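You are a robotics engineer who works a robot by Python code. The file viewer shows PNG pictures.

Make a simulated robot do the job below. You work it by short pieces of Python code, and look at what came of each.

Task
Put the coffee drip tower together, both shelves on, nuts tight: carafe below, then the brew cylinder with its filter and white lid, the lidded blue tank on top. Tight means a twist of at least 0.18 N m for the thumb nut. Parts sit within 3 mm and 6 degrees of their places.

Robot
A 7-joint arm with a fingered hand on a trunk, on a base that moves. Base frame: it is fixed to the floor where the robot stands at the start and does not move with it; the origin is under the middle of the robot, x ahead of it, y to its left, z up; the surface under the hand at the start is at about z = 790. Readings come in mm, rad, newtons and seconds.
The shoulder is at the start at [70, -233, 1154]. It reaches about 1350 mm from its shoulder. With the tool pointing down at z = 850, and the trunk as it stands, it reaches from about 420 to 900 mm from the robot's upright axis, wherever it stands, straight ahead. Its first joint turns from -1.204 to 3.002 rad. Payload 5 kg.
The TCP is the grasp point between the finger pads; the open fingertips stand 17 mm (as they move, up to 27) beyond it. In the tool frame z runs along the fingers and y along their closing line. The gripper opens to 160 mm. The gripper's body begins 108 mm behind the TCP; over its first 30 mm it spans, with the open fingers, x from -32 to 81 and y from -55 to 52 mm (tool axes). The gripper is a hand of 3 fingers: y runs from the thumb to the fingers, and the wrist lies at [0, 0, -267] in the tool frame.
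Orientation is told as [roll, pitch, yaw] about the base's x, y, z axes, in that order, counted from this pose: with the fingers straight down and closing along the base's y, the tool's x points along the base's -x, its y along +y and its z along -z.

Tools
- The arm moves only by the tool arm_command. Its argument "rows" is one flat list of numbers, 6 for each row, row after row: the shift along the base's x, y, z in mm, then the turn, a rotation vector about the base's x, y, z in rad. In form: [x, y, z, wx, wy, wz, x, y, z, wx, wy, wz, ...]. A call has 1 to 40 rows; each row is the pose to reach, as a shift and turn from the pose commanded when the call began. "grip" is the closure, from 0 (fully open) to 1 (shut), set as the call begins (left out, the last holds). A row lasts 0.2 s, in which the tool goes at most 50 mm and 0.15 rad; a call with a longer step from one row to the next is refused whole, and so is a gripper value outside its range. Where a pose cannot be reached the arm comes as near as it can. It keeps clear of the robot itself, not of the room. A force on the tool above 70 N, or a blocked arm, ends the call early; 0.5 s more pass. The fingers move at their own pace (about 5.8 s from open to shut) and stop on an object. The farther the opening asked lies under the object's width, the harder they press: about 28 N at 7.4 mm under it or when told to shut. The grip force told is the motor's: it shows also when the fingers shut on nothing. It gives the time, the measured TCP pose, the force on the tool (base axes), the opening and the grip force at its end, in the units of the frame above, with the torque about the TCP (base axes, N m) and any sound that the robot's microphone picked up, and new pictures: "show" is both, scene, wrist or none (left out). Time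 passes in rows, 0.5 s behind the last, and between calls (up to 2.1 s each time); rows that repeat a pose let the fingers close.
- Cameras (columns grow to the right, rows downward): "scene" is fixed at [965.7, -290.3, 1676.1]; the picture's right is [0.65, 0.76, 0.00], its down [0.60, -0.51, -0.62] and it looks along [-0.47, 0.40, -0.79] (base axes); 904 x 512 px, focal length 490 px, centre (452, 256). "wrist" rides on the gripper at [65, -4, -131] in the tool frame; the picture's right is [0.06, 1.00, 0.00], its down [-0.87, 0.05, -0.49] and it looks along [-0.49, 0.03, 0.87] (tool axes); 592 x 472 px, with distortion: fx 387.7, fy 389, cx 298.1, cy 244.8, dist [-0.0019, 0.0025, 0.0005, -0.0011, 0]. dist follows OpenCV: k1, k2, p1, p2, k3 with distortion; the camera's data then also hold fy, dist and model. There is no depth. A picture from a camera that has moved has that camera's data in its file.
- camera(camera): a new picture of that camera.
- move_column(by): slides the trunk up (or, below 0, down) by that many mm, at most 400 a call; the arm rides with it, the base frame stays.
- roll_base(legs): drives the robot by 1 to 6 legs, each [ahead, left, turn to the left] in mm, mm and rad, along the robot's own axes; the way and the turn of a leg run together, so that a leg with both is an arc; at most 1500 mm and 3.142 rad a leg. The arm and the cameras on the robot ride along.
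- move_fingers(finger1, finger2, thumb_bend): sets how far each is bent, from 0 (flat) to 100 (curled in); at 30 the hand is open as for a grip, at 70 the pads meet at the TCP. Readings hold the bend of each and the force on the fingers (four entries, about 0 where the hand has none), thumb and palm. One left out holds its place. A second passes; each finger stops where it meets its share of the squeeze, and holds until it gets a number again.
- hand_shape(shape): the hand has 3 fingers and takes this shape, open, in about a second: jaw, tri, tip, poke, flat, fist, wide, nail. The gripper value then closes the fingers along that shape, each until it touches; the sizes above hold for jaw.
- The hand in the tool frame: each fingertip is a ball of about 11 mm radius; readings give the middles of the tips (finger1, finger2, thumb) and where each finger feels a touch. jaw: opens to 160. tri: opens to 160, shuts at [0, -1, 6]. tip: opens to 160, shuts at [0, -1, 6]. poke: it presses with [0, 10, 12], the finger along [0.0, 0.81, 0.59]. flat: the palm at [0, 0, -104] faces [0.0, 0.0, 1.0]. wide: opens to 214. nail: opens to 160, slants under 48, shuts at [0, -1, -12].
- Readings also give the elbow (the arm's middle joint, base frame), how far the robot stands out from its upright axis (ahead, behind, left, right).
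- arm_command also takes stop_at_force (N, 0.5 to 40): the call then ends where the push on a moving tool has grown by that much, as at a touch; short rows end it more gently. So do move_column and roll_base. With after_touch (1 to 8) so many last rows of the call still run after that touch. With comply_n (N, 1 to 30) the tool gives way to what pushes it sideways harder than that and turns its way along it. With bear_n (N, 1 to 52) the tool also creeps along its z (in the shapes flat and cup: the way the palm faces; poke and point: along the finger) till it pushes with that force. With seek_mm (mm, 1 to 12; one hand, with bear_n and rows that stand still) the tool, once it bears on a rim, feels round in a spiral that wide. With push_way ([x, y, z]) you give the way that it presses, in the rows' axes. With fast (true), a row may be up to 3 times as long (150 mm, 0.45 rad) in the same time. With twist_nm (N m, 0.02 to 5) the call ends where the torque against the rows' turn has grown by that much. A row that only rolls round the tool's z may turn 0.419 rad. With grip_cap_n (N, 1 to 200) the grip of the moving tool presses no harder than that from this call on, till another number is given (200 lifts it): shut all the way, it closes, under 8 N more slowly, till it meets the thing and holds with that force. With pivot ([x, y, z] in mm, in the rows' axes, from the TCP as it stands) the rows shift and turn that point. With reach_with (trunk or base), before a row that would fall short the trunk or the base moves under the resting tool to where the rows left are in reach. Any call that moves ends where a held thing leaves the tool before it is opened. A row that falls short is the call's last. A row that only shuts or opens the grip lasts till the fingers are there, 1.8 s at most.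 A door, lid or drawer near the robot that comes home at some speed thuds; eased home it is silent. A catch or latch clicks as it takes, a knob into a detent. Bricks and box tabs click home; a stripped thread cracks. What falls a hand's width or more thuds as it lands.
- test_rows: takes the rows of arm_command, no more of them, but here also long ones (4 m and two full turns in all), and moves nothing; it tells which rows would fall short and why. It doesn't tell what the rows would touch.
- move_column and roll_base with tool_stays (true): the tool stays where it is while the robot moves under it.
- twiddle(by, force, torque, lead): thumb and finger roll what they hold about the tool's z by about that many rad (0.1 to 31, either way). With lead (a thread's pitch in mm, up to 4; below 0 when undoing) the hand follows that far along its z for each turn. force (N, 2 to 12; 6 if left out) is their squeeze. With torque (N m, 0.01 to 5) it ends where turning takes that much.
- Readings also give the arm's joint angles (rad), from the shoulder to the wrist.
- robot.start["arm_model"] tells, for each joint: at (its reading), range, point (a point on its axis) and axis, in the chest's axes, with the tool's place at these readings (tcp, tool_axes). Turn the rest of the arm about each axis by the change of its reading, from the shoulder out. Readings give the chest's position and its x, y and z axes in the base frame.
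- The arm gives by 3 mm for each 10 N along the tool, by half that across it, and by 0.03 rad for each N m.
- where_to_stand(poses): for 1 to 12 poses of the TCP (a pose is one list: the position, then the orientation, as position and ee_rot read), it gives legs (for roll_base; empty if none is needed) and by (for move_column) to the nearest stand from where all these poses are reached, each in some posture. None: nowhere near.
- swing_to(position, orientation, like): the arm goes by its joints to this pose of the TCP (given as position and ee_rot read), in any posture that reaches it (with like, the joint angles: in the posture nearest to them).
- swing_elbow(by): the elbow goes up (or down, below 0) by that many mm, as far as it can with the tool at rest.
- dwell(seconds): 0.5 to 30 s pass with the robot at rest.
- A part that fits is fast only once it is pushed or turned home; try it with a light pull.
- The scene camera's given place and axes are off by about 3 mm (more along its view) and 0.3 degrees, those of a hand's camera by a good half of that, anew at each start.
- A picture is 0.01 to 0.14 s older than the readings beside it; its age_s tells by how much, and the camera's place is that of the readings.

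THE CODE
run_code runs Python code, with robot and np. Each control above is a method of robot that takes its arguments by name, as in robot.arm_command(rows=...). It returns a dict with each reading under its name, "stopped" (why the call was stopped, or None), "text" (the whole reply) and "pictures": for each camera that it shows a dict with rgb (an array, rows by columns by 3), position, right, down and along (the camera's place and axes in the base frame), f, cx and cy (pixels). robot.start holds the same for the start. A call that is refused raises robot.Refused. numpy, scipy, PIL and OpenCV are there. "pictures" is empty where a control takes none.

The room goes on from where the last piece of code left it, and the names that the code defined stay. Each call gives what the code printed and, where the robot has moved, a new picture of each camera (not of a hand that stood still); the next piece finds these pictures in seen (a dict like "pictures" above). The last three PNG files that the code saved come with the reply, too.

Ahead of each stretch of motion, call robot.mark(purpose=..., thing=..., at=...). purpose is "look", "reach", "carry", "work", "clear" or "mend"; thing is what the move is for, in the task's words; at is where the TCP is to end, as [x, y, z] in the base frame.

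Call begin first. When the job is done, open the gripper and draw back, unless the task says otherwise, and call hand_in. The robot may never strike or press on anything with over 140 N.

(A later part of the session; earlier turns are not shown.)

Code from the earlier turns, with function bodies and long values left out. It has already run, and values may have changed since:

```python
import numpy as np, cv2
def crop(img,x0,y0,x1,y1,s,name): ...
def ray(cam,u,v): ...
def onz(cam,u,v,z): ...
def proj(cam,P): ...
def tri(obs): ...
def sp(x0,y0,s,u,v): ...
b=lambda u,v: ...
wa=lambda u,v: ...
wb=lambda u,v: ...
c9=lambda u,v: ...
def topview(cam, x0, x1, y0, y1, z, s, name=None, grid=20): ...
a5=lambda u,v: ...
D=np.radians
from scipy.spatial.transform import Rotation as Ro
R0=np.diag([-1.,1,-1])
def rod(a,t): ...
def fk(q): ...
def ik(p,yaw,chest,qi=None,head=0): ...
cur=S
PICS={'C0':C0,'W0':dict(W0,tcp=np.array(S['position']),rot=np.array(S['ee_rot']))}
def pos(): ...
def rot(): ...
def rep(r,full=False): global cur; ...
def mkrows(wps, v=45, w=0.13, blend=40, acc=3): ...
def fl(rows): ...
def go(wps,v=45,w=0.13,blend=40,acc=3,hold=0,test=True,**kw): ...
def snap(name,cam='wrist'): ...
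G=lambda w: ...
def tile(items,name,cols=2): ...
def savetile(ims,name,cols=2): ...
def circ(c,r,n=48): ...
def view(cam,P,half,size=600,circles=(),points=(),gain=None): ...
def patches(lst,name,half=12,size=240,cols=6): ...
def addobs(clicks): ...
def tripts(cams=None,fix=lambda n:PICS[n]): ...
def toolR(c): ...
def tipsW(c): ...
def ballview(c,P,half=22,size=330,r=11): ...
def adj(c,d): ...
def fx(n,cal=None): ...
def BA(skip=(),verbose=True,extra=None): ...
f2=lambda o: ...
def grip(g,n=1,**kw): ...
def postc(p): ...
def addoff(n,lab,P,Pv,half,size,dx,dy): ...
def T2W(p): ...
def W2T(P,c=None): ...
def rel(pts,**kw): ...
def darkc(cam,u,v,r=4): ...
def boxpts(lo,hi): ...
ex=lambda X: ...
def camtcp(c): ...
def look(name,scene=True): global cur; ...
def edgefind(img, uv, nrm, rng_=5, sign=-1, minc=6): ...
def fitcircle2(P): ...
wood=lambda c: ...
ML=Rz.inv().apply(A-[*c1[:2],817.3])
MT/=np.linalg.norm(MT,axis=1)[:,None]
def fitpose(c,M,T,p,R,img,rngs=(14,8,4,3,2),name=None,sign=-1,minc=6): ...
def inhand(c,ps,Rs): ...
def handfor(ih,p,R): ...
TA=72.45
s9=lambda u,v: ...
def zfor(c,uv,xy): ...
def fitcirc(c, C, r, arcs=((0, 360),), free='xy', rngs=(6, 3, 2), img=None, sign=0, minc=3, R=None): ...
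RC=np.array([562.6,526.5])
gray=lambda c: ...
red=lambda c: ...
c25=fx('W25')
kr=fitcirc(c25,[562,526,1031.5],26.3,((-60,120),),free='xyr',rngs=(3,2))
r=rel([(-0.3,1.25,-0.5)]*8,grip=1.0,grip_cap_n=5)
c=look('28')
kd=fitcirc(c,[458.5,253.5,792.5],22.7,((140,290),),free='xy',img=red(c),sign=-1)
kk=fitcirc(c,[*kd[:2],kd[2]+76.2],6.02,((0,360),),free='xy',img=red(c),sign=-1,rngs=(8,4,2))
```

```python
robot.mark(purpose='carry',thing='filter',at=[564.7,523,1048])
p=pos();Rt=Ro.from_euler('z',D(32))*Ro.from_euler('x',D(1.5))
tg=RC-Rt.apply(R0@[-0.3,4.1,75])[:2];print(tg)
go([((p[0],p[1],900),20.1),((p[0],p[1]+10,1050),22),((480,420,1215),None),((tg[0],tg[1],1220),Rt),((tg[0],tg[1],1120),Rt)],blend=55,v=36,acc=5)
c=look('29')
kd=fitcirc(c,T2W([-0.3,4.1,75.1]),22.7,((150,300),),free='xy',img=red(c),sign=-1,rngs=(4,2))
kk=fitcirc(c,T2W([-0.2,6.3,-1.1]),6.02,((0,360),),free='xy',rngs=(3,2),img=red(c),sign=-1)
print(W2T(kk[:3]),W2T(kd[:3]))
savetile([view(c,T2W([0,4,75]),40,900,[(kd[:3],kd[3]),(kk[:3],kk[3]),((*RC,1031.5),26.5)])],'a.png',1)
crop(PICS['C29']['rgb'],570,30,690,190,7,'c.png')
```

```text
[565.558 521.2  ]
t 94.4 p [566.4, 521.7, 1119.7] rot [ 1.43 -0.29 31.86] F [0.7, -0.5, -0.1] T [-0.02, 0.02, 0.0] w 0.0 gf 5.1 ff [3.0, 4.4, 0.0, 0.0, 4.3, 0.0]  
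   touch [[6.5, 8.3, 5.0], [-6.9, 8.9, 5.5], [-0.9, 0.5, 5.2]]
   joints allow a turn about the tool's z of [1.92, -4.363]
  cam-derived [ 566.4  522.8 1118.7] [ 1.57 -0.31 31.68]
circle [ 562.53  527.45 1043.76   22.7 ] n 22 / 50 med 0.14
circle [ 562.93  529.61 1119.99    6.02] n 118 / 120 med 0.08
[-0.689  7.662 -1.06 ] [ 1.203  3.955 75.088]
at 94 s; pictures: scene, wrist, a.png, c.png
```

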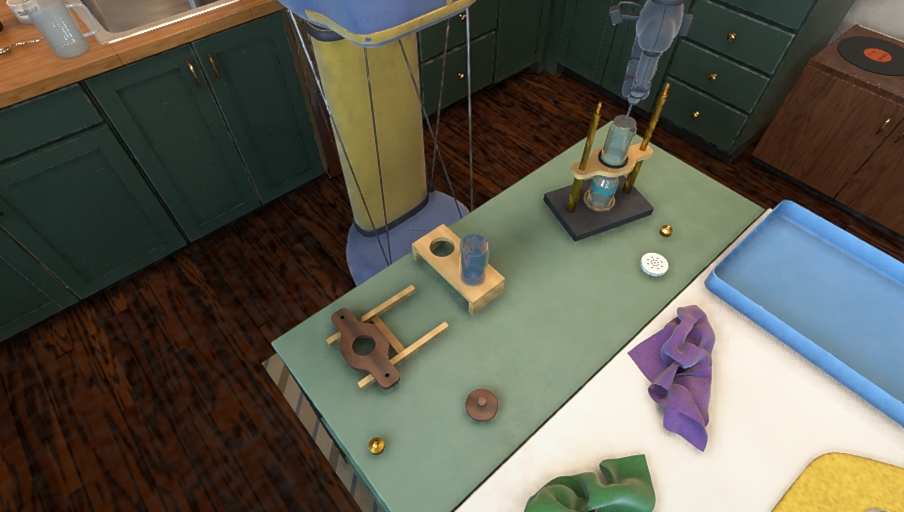

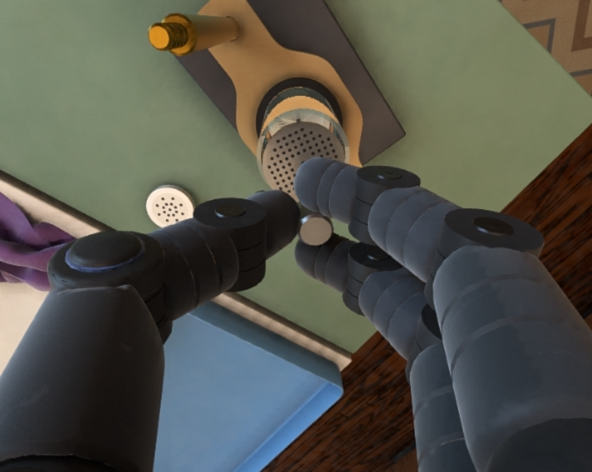

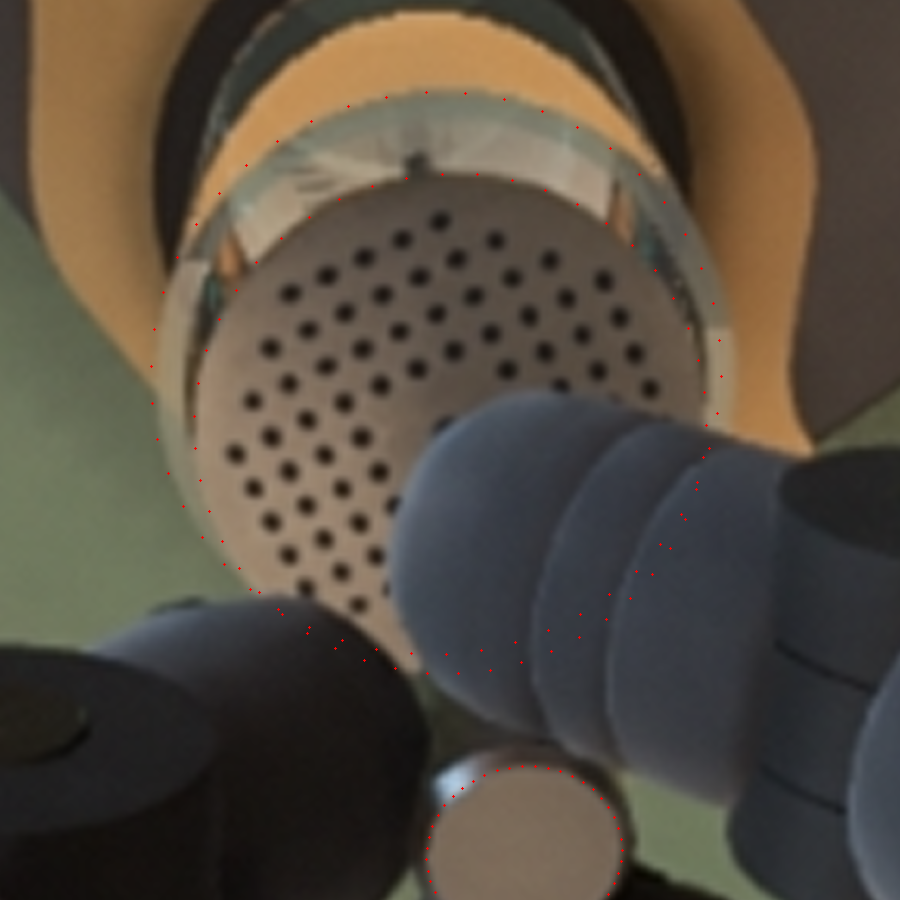

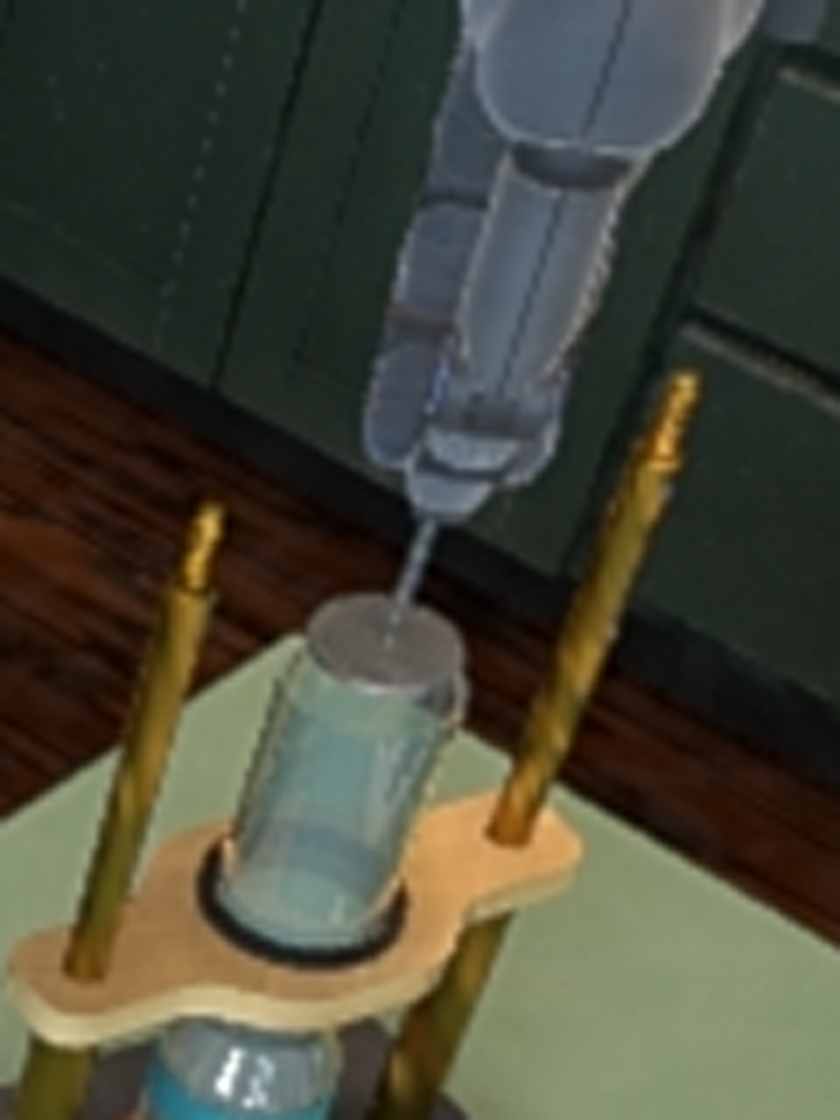

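```python
zs=[-3,-6,-9,-12,-15,-19,-24,-29,-34,-39,-44,-49,-54,-59,-63,-66,-68.5]
r=rel([(-0.55,-0.3,z) for z in zs],stop_at_force=3)
c=look('30')
kk=fitcirc(c,T2W([-0.7,7.7,-1.1]),6.02,((0,360),),free='xy',rngs=(4,2));print(W2T(kk[:3]))
savetile([view(c,T2W([0,4,40]),45,900,[((*RC,1031.5),26.5)])],'a.png',1)
crop(PICS['C30']['rgb'],570,50,690,210,7,'c.png')
```

```text
t 98.2 p [562.7, 520.1, 1051.1] rot [ 1.43 -0.29 31.86] F [1.1, 0.0, -0.6] T [0.02, 0.0, 0.01] w 0.0 gf 4.3 ff [2.9, 4.7, 0.1, 0.0, 4.5, 0.1]  
   touch [[6.5, 7.9, 4.7], [-7.0, 8.1, 5.9], [-0.5, 0.1, 5.5]]
   joints allow a turn about the tool's z of [1.92, -4.363]
  cam-derived [ 563.7  519.8 1051.1] [ 1.53 -0.31 31.68]
circle [ 560.1   526.6  1052.43    6.02] n 120 / 120 med 0.2
[-0.501  7.723 -1.1  ]
at 98 s; pictures: scene, wrist, a.png, c.png
```

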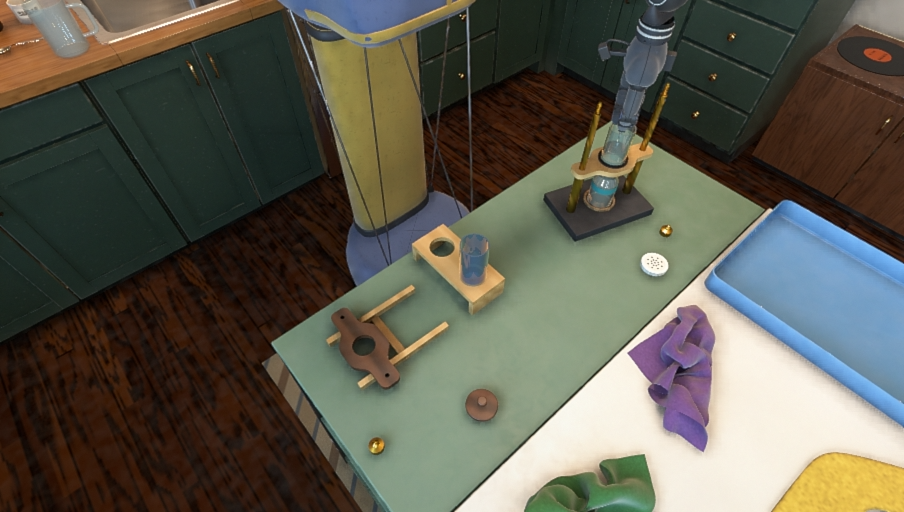

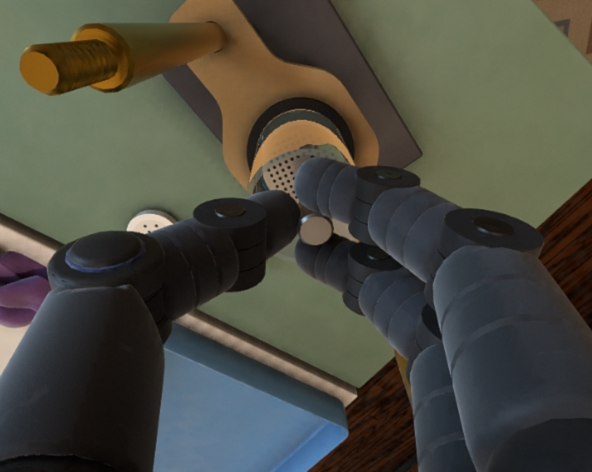

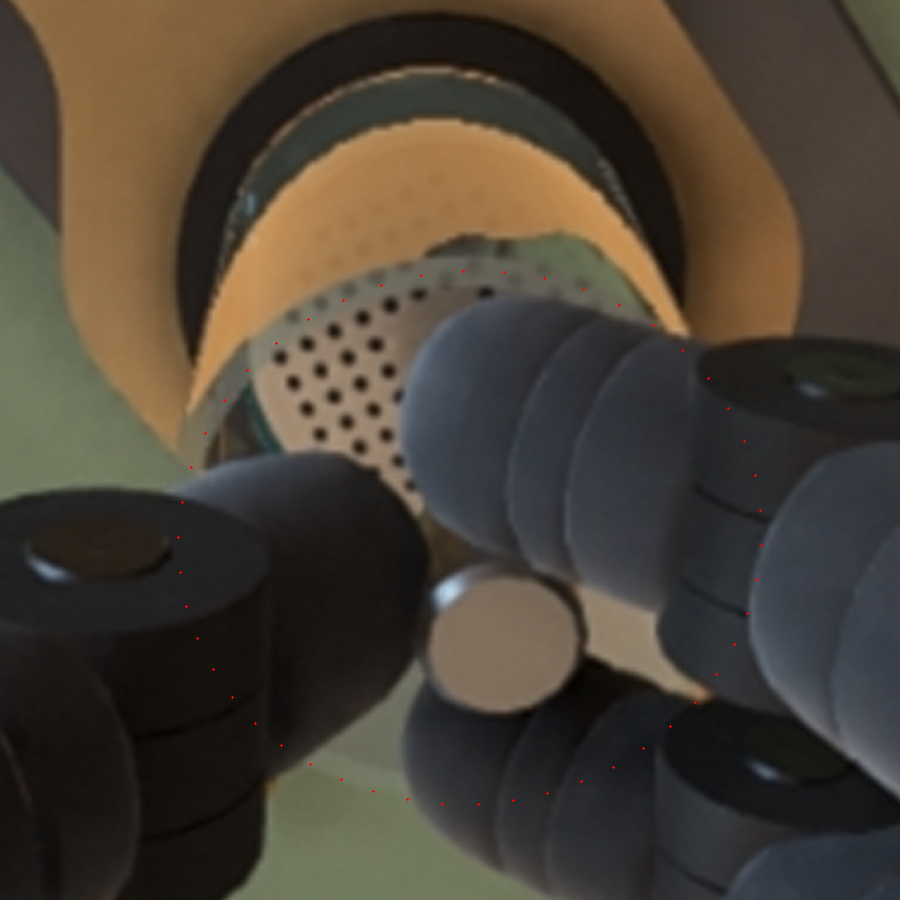

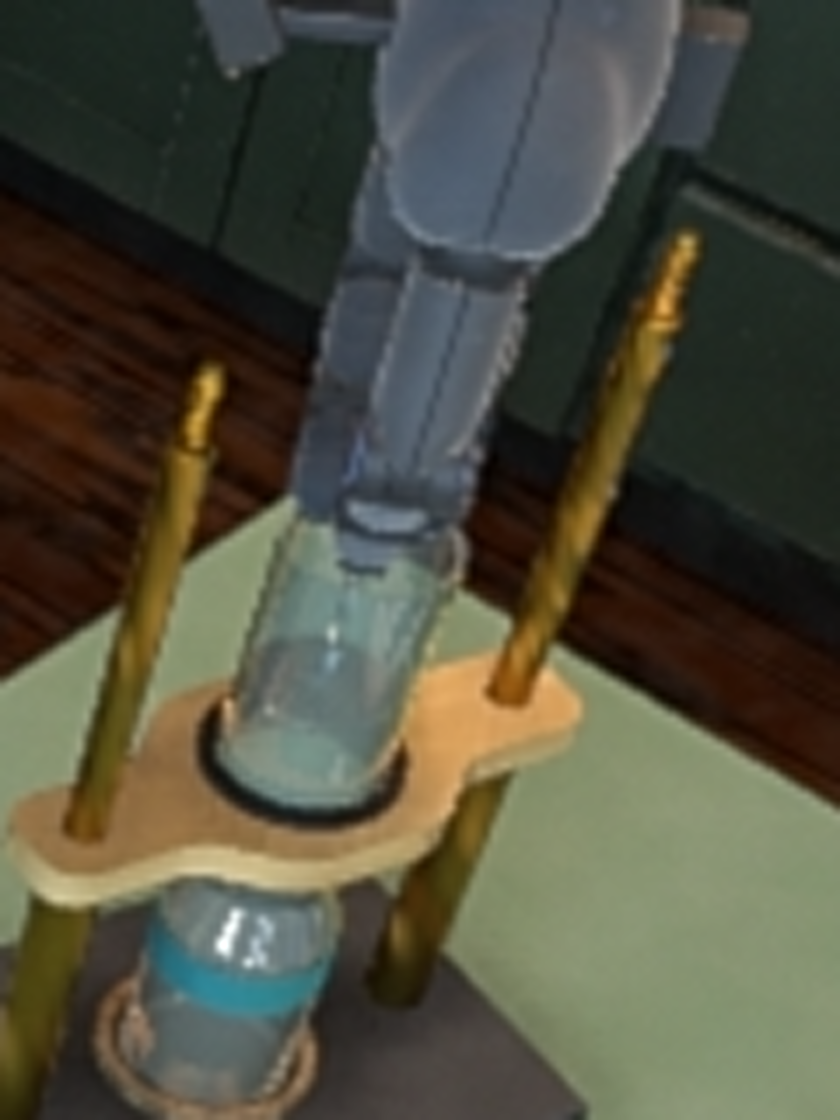

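```python
robot.mark(purpose='clear',thing='filter',at=[564,521,1110])
r=grip(G(14),grip_cap_n=14)
p=pos()
go([((p[0],p[1]+1,1105),32)],v=25,grip=G(50))
c=look('31')
savetile([view(c,(*RC,990),50,900,[((*RC,1031.5),26.5),((*RC,945),22.7),((*RC,1021),6)])],'a.png',1)
crop(PICS['C31']['rgb'],570,50,690,210,7,'c.png')
```

```text
t 99.1 p [562.8, 520.1, 1051.3] rot [ 1.43 -0.34 31.74] F [-0.1, 0.6, 0.0] T [0.01, -0.05, 0.02] w 17.3 gf 0.0 ff [2.9, 3.1, 0.0, 0.0, 0.0, 0.0]  
   mean force [0.26, -0.01, -0.37]
   touch [[6.7, 17.7, 5.9], [-6.6, 17.9, 6.0], None]
   joints allow a turn about the tool's z of [1.92, -4.363]
t 100.6 p [563.5, 522.0, 1106.7] rot [ 0.23  0.06 32.2 ] F [0.5, -0.5, 0.0] T [0.02, 0.01, 0.02] w 51.3 gf 0.1 ff [0.0, 0.1, 0.0, 0.1, 0.0, 0.1]  
   joints allow a turn about the tool's z of [1.92, -4.363]
  cam-derived [ 563.6  522.4 1105.9] [ 0.27  0.08 32.25]
at 101 s; pictures: scene, wrist, a.png, c.png
```

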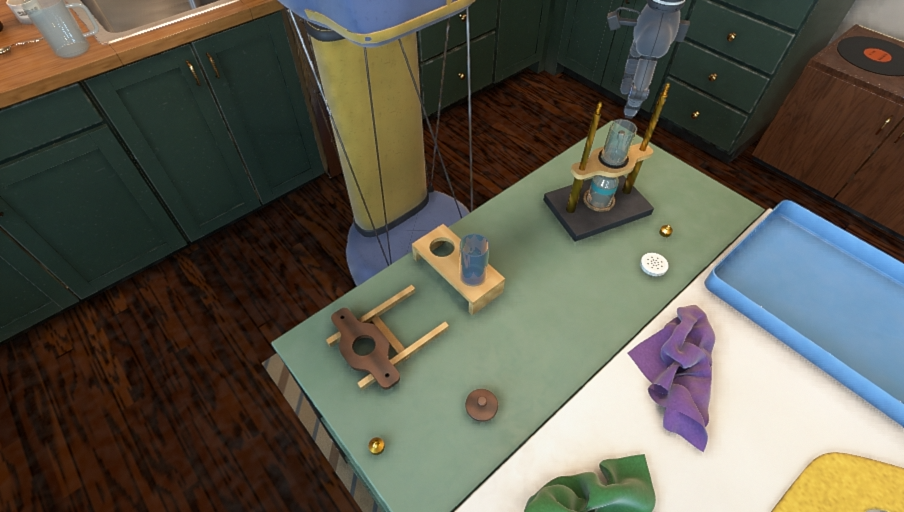

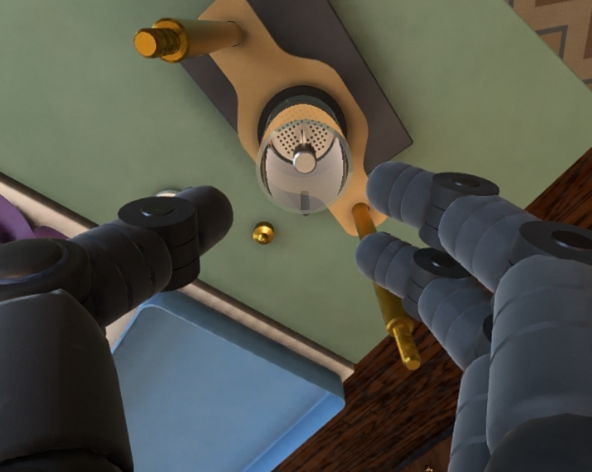

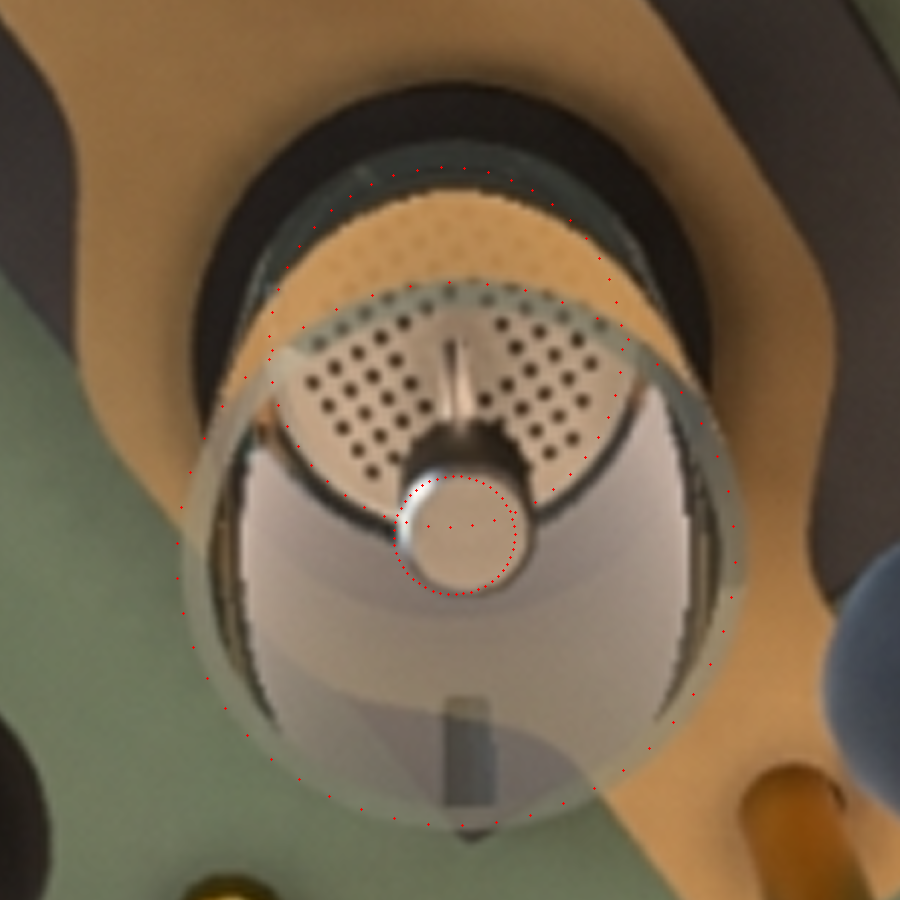

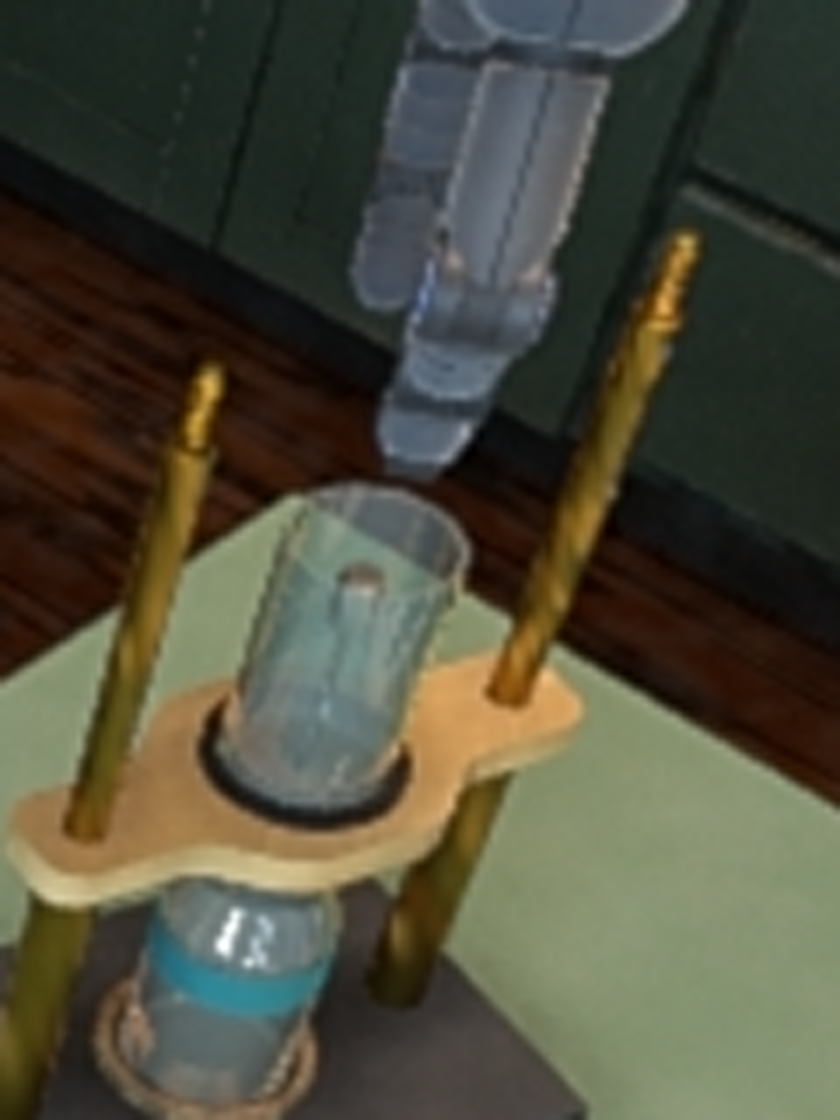

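```python
k1=fitcirc(c,[*RC,951],32.4,((130,290),),free='xyz',img=wood(c),sign=1)
ps,Rs=fitpose(c,ML,MT,[*RC,946.3],Ro.from_euler('z',D(TA)),wood(c),(4,3,2))
robot.mark(purpose='reach',thing='white lid',at=[762.8,475.6,809.5])
p=pos()
go([((p[0]+5,p[1],1165),32),((762.8,475.6,1130),32),((762.8,475.6,850),32)],blend=70,v=40,grip=G(80))
c=look('32');print(cur['fingertips'])
kl=fitcirc(c,[762.3,476.4,808],31,((0,360),),free='xyr',img=red(c),sign=-1)
savetile([view(c,kl[:3],45,900,[(kl[:3],kl[3]),((*kl[:2],790),kl[3])])],'a.png',1)
```

```text
circle [561.34 526.57 952.07  32.4 ] n 54 / 54 med 0.1
fit [561.33 527.38 946.67] [-0.76  0.07 72.46] n 136 med 0.09
t 104.1 p [763.5, 476.4, 848.5] rot [-0.11  0.06 32.09] F [-0.5, 1.1, -0.7] T [0.01, -0.02, 0.0] w 78.8 gf 0.1 ff [0.0, 0.1, 0.0, 0.1, 0.0, 0.0]  
   joints allow a turn about the tool's z of [2.618, -3.84]
  cam-derived [762.3 478.  849.5] [-0.13 -0.11 32.33]
[[14.8, 50.3, 6.5], [-14.8, 49.4, 6.4], [-0.3, -52.4, 4.7]]
circle [760.94 478.28 808.    28.65] n 120 / 120 med 0.11
at 104 s; pictures: scene, wrist, a.png
```

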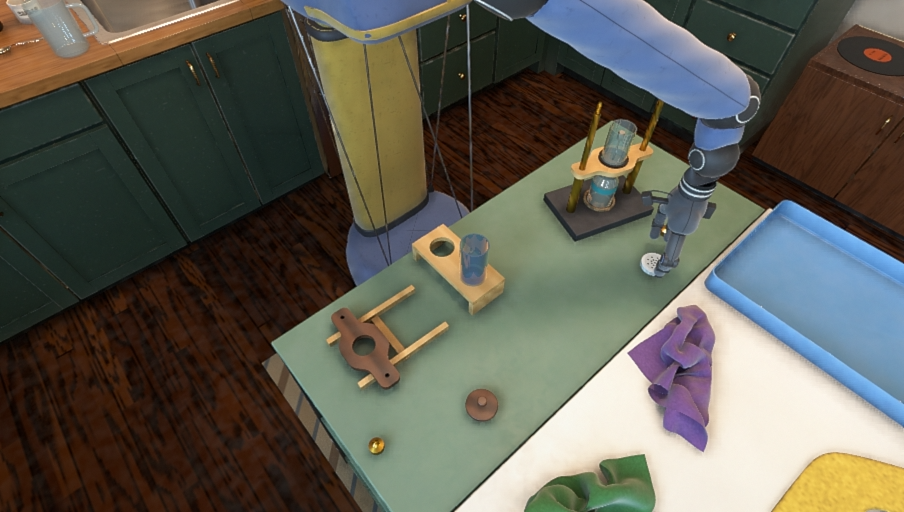

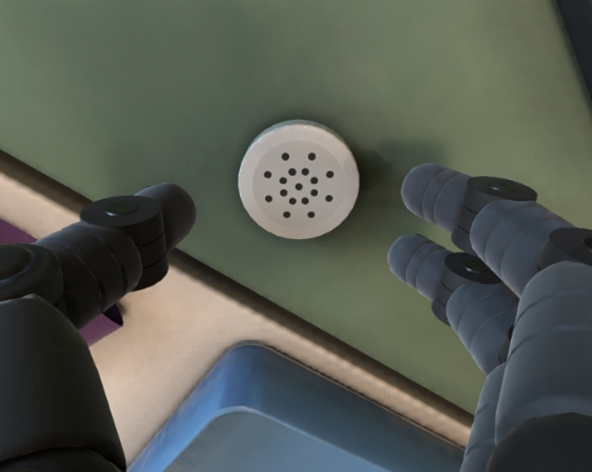

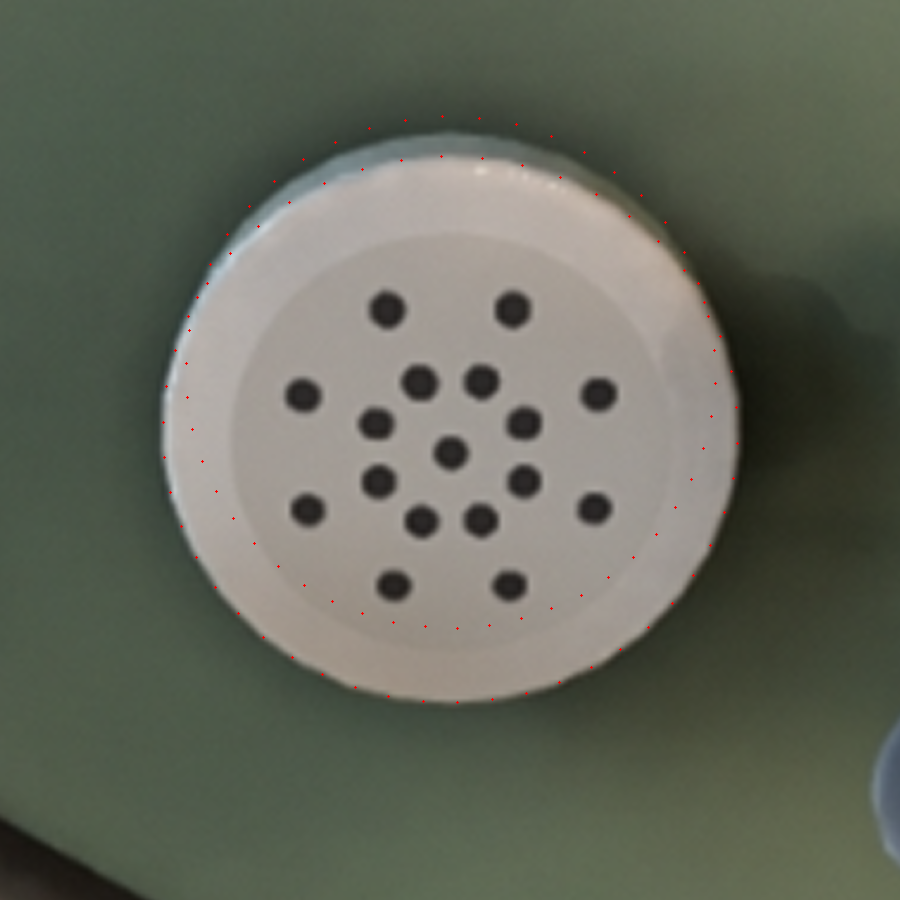

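```python
r=rel([(-1.3,-1.1,z) for z in (-5,-10,-15,-20,-25,-30,-34,-37.5,-40)],grip=G(70),stop_at_force=4)
c=look('33')
kl=fitcirc(c,[761,478,808],28.65,((0,360),),free='xyz',img=red(c),sign=-1);print(W2T(kl[:3]))
t=W2T(kl[:3]);assert np.hypot(t[0]+.7,t[1]-1.2)<3 and -1<t[2]<3.5
r=grip(1.0,grip_cap_n=12);print(r['fingertips'])
c=look('34')
kl=fitcirc(c,kl[:3],28.65,((0,360),),free='xyz',img=red(c),sign=-1);print(W2T(kl[:3]))
```

```text
t 106.2 p [762.0, 474.3, 810.0] rot [-0.17 -0.11 32.2 ] F [-0.1, -0.3, -0.1] T [0.0, 0.01, 0.0] w 69.9 gf 0.0 ff [0.0, 0.0, 0.0, 0.1, 0.1, 0.0]  
   joints allow a turn about the tool's z of [2.618, -3.84]
  cam-derived [763.7 475.5 810.4] [-0.17 -0.2  32.17]
circle [763.34 476.72 807.13  28.65] n 120 / 120 med 0.14
[-0.313  1.201  3.298]
t 107.7 p [762.0, 474.2, 810.1] rot [-0.29 -0.11 32.2 ] F [0.2, -0.4, 0.2] T [0.0, 0.02, -0.02] w 49.9 gf 12.2 ff [4.8, 5.2, 0.1, 0.1, 10.4, 0.0]  
   mean force [-0.24, 0.13, 0.34]
   touch [[13.1, 28.0, 5.7], [-12.4, 28.1, 5.4], [0.3, -27.9, 5.2]]
   joints allow a turn about the tool's z of [2.618, -3.84]
[[14.3, 34.8, 6.1], [-15.0, 35.8, 7.1], [0.1, -36.1, 5.1]]
  cam-derived [763.7 475.4 810.6] [-0.19 -0.22 32.18]
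circle [763.01 477.09 807.07  28.65] n 109 / 120 med 0.12
[-0.321  1.742  3.483]
at 108 s; pictures: scene, wrist
```

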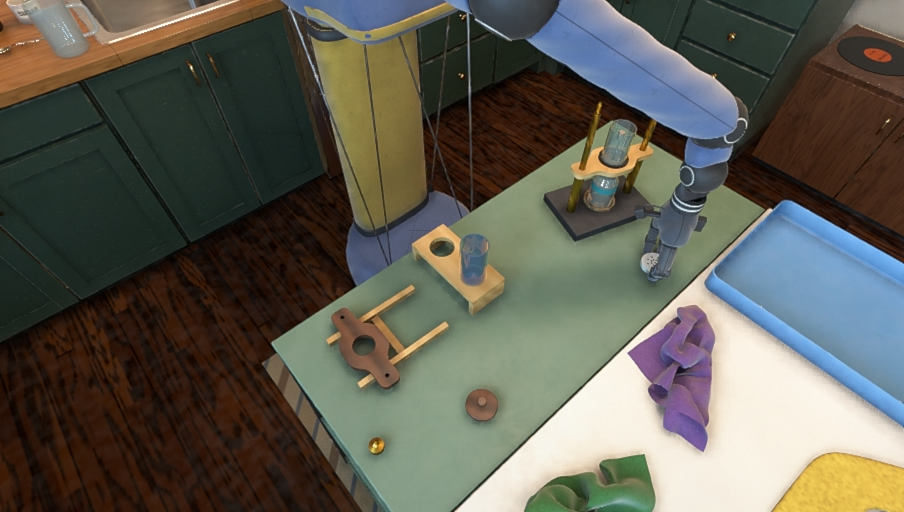

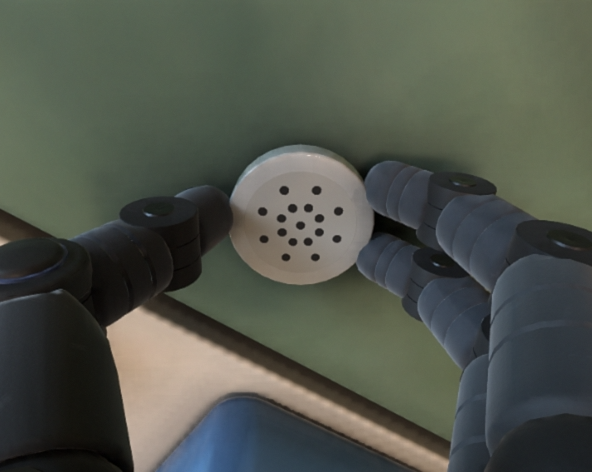

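```python
robot.mark(purpose='carry',thing='white lid',at=[563.2,524.6,1045])
p=pos();Rt=Ro.from_euler('z',D(32));tg=RC+[0,-.3]-Rt.apply(R0@[-0.3,1.7,3.5])[:2]
go([((p[0],p[1],860),32),((p[0]-30,p[1]+5,1170),32),((tg[0],tg[1],1180),32),((tg[0],tg[1],1066),32)],blend=60,v=36,acc=4)
c=look('35')
kl=fitcirc(c,T2W([-0.3,1.7,3.5]),28.65,((-30,90),(150,270)),free='xyz',img=c['rgb'][...,2].astype(float),sign=-1,rngs=(3,2));print(W2T(kl[:3]))
k1=fitcirc(c,[*RC,951.7],32.4,((140,280),),free='xy',img=wood(c),sign=1)
savetile([view(c,T2W([0,0,30]),50,900,[(kl[:3],kl[3]),(k1[:3],k1[3]),((*k1[:2],1031.5),26.5)])],'a.png',1)
crop(PICS['C35']['rgb'],570,50,690,210,7,'c.png')
```

```text
t 112.1 p [562.8, 523.2, 1063.9] rot [-0.11  0.52 31.86] F [0.0, 0.0, -1.0] T [0.02, 0.01, 0.03] w 50.0 gf 12.5 ff [5.0, 5.6, 0.0, 0.0, 10.7, 0.0]  
   touch [[11.7, 27.5, 5.6], [-13.6, 27.4, 6.4], [0.4, -26.8, 5.0]]
   joints allow a turn about the tool's z of [1.92, -4.363]
  cam-derived [ 563.1  523.1 1064.4] [-0.1   0.44 31.81]
circle [ 562.72  524.73 1060.22   28.65] n 75 / 80 med 0.27
[-0.564  1.602  4.182]
circle [562.32 526.   951.7   32.4 ] n 47 / 47 med 0.1
at 112 s; pictures: scene, wrist, a.png, c.png
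```

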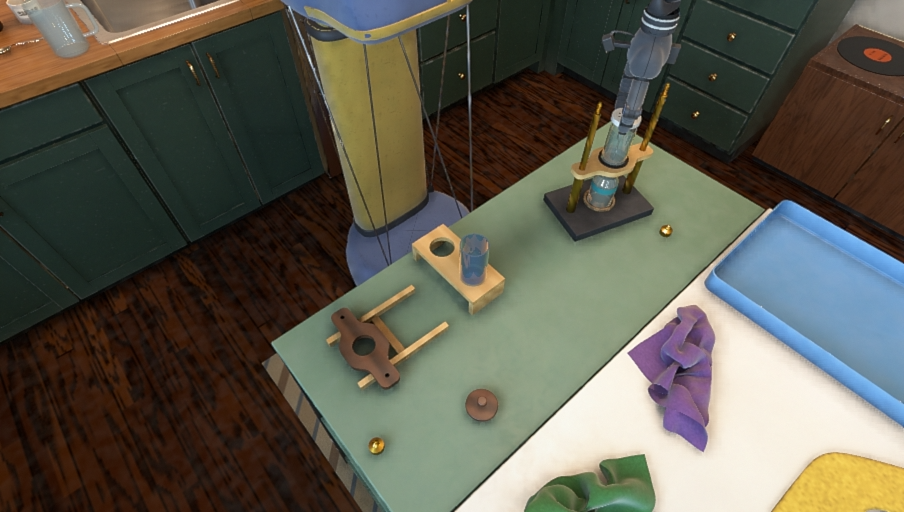

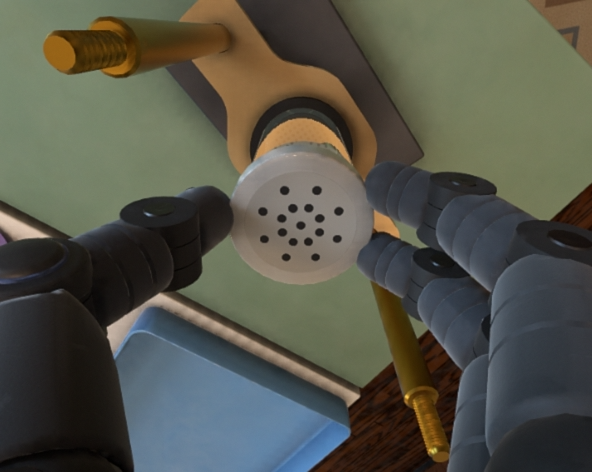

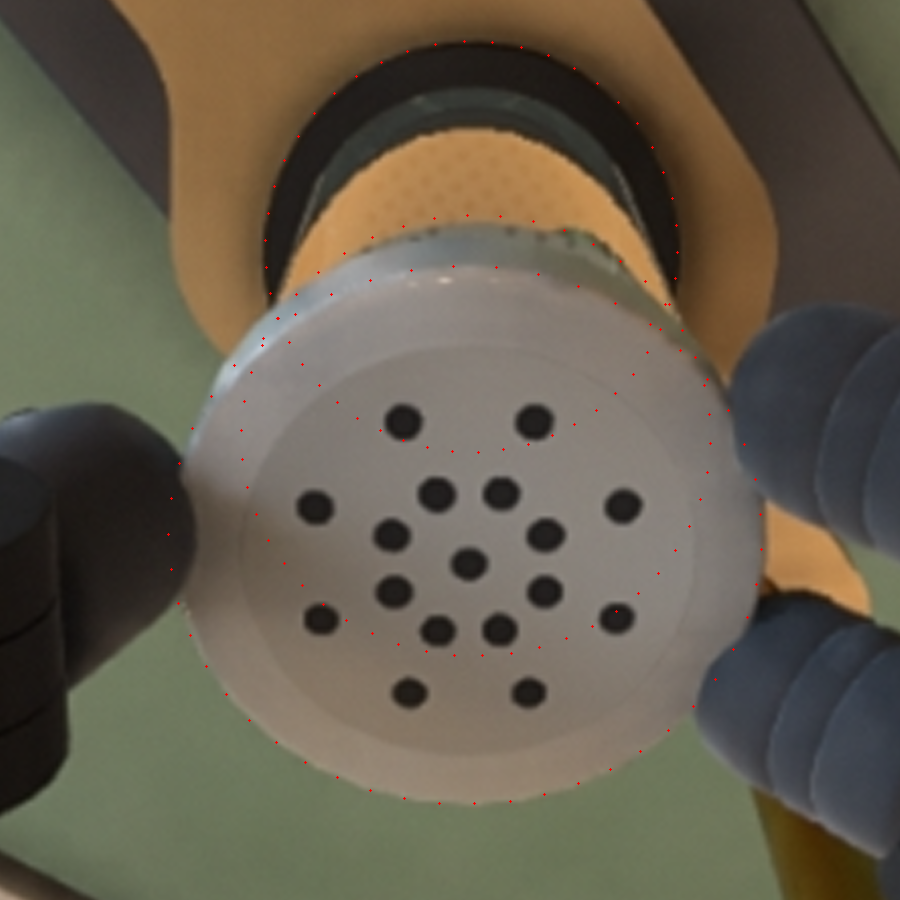

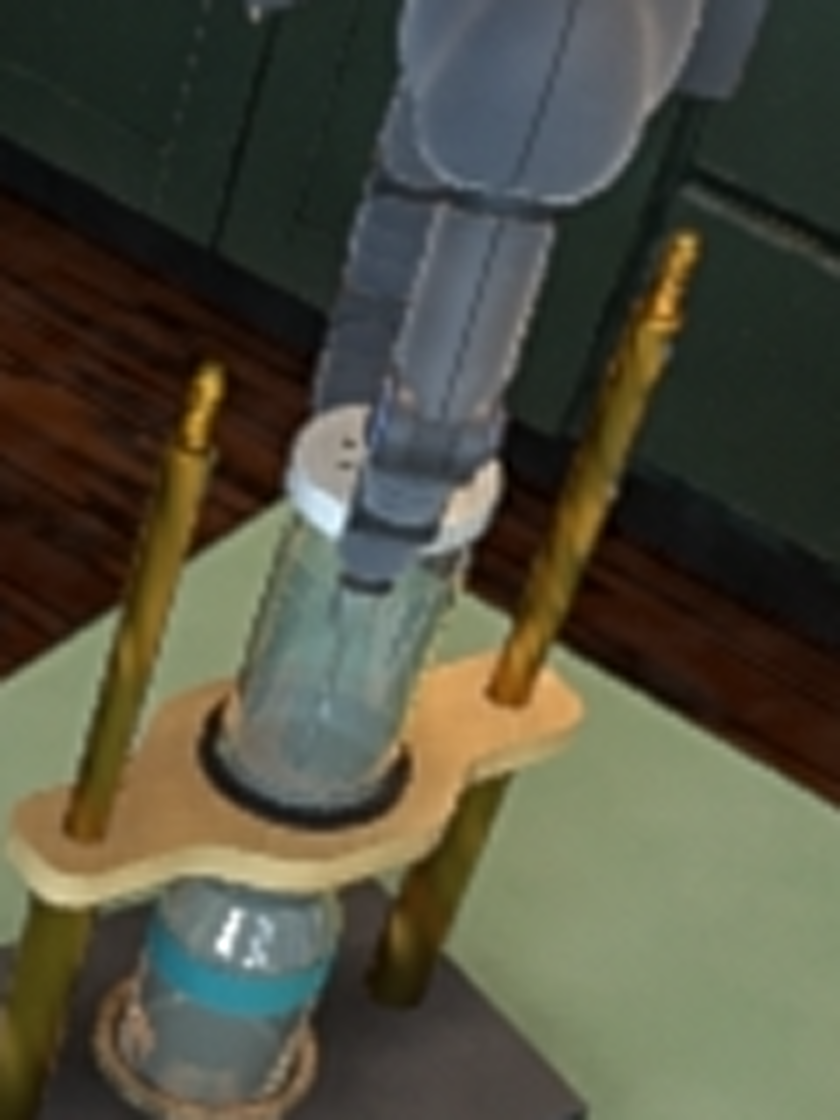

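```python
zs=[-2,-5,-8,-10,-12,-14,-16,-17.5,-19,-20.5,-22,-23.5,-25]
r=rel([(-0.1,1.3,z,0,D(-0.5),0) for z in zs],stop_at_force=4)
c=look('36')
kl=fitcirc(c,T2W([-0.3,1.7,3.5]),28.65,((-30,90),(150,270)),free='xyz',img=c['rgb'][...,2].astype(float),sign=-1,rngs=(3,2));print(W2T(kl[:3]))
k1=fitcirc(c,[*RC,951.7],32.4,((140,280),),free='xyz',img=wood(c),sign=1)
crop(PICS['C36']['rgb'],570,50,690,210,7,'c.png')
```

```text
t 115.1 p [562.5, 525.2, 1045.2] rot [-0.23 -0.23 31.86] F [0.4, -0.1, 1.6] T [0.03, 0.0, -0.01] w 49.7 gf 12.2 ff [5.3, 5.8, 0.1, 0.0, 11.4, 0.0] STOP: stopped in row 13: the force on the tool changed by as much as was asked; the commanded pose now lies on the row's line, as far along as the tool got
   touch [[11.5, 28.1, 6.0], [-13.0, 28.3, 6.1], [-0.7, -26.1, 5.0]]
   joints allow a turn about the tool's z of [1.92, -4.363]
   stopped in row 13 the force on the tool changed by as much as was asked; the commanded pose now lies on the row's line, as far along as the tool got
  cam-derived [ 562.2  525.4 1044.9] [-0.33 -0.3  31.8 ]
circle [ 561.58  526.8  1041.94   28.65] n 75 / 80 med 0.23
[-0.163  1.539  2.993]
circle [561.63 526.39 950.12  32.4 ] n 47 / 47 med 0.06
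at 115 s; pictures: scene, wrist, c.png
```

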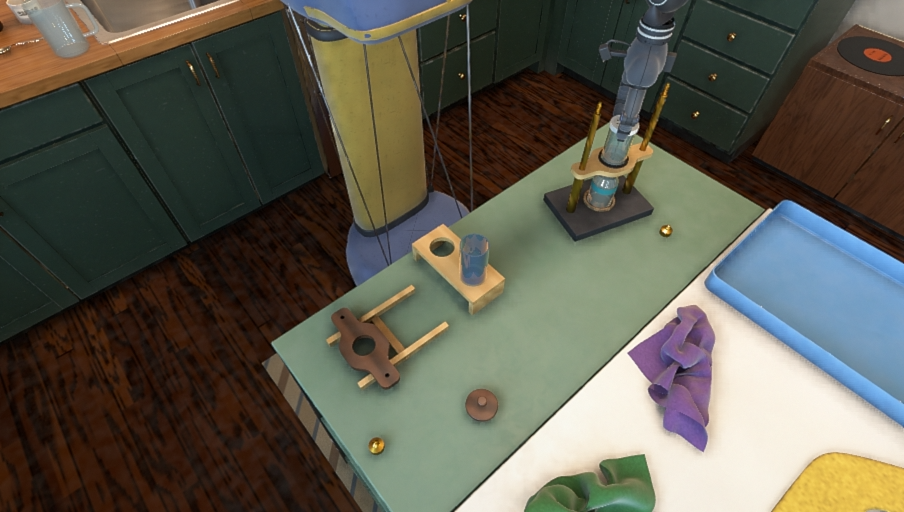

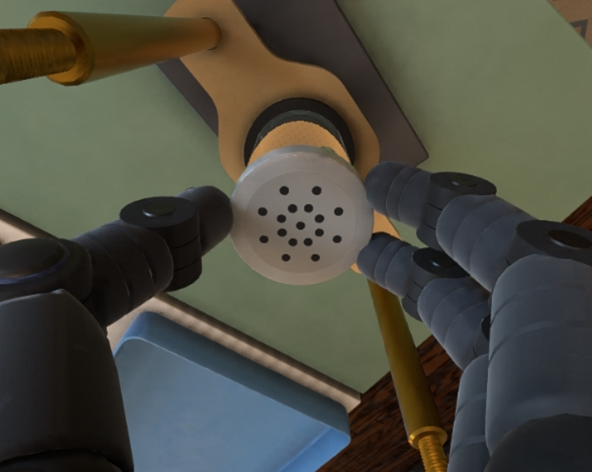

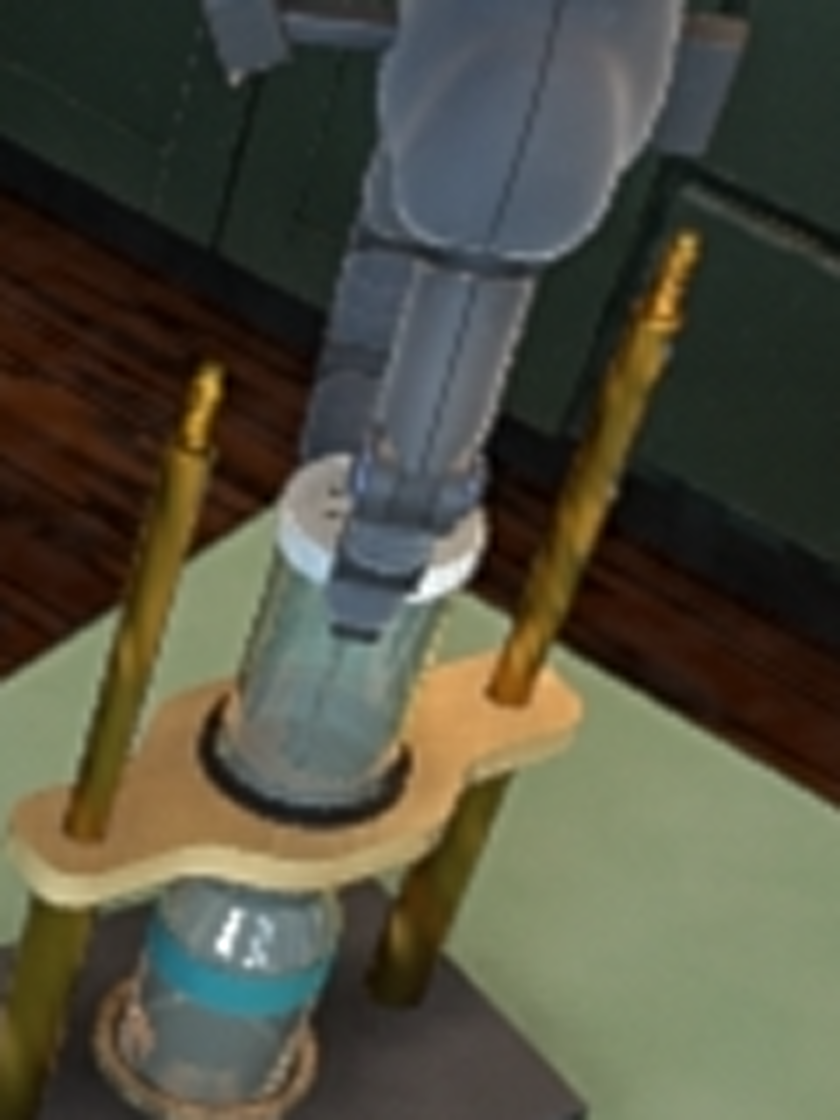

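```python
robot.mark(purpose='clear',thing='white lid',at=[562,525,1100])
grip(G(66))
p=pos()
go([((p[0],p[1],1100),32)],v=30)
c=look('37')
kl=fitcirc(c,[*RC,1042],28.65,((0,360),),free='xyz',img=c['rgb'][...,2].astype(float),sign=-1,rngs=(5,3,2))
k1=fitcirc(c,[*RC,951.7],32.4,((140,280),),free='xyz',img=wood(c),sign=1)
savetile([view(c,(*RC,1030),50,700,[(kl[:3],kl[3])]),view(fx('C37'),(*RC,1000),70,700,[((*RC,1042),28.65),((*RC,1031.5),28.65)])],'a.png')
robot.mark(purpose='reach',thing='upper shelf',at=[516.5,-130.5,818.5])
go([((p[0],p[1],1185),32),((545,330,1170),None),((516.5,-130.5,1030),-1.7),((516.5,-130.5,905),-1.7)],blend=55,grip=G(104))
c=look('38');print(cur['fingertips'])
topview(c,420,640,-230,-30,818.5,5,'b.png')
```

```text
t 116.3 p [562.4, 525.2, 1044.8] rot [-0.34 -0.17 31.8 ] F [0.2, 0.8, -0.2] T [0.0, -0.02, 0.0] w 64.9 gf 0.0 ff [0.1, 0.0, 0.0, 0.0, 0.0, 0.0]  
   mean force [-0.02, 0.03, 1.15]
   joints allow a turn about the tool's z of [1.92, -4.363]
t 117.7 p [561.1, 524.7, 1100.4] rot [ 0.06  0.17 31.68] F [0.4, 0.2, 0.0] T [-0.02, 0.03, -0.01] w 65.1 gf 0.0 ff [0.0, 0.0, 0.0, 0.1, 0.0, 0.0]  
   joints allow a turn about the tool's z of [1.92, -4.363]
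  cam-derived [ 561.   525.7 1100.3] [-0.11  0.2  31.83]
circle [ 561.41  528.55 1042.05   28.65] n 120 / 120 med 0.2
circle [561.14 527.97 951.07  32.4 ] n 47 / 47 med 0.07
t 122.4 p [515.6, -130.6, 904.4] rot [ 0.29 -0.34 -1.26] F [0.1, 0.3, -0.5] T [-0.01, 0.02, 0.02] w 102.6 gf 0.0 ff [0.1, 0.0, 0.0, 0.0, 0.0, 0.0]  
   joints allow a turn about the tool's z of [2.269, -3.665]
  cam-derived [ 516.  -131.   903.4] [ 0.3  -0.23 -1.28]
[[14.3, 61.7, 6.1], [-15.1, 62.2, 6.4], [-0.3, -64.4, 5.0]]
at 122 s; pictures: scene, wrist, a.png, b.png
```

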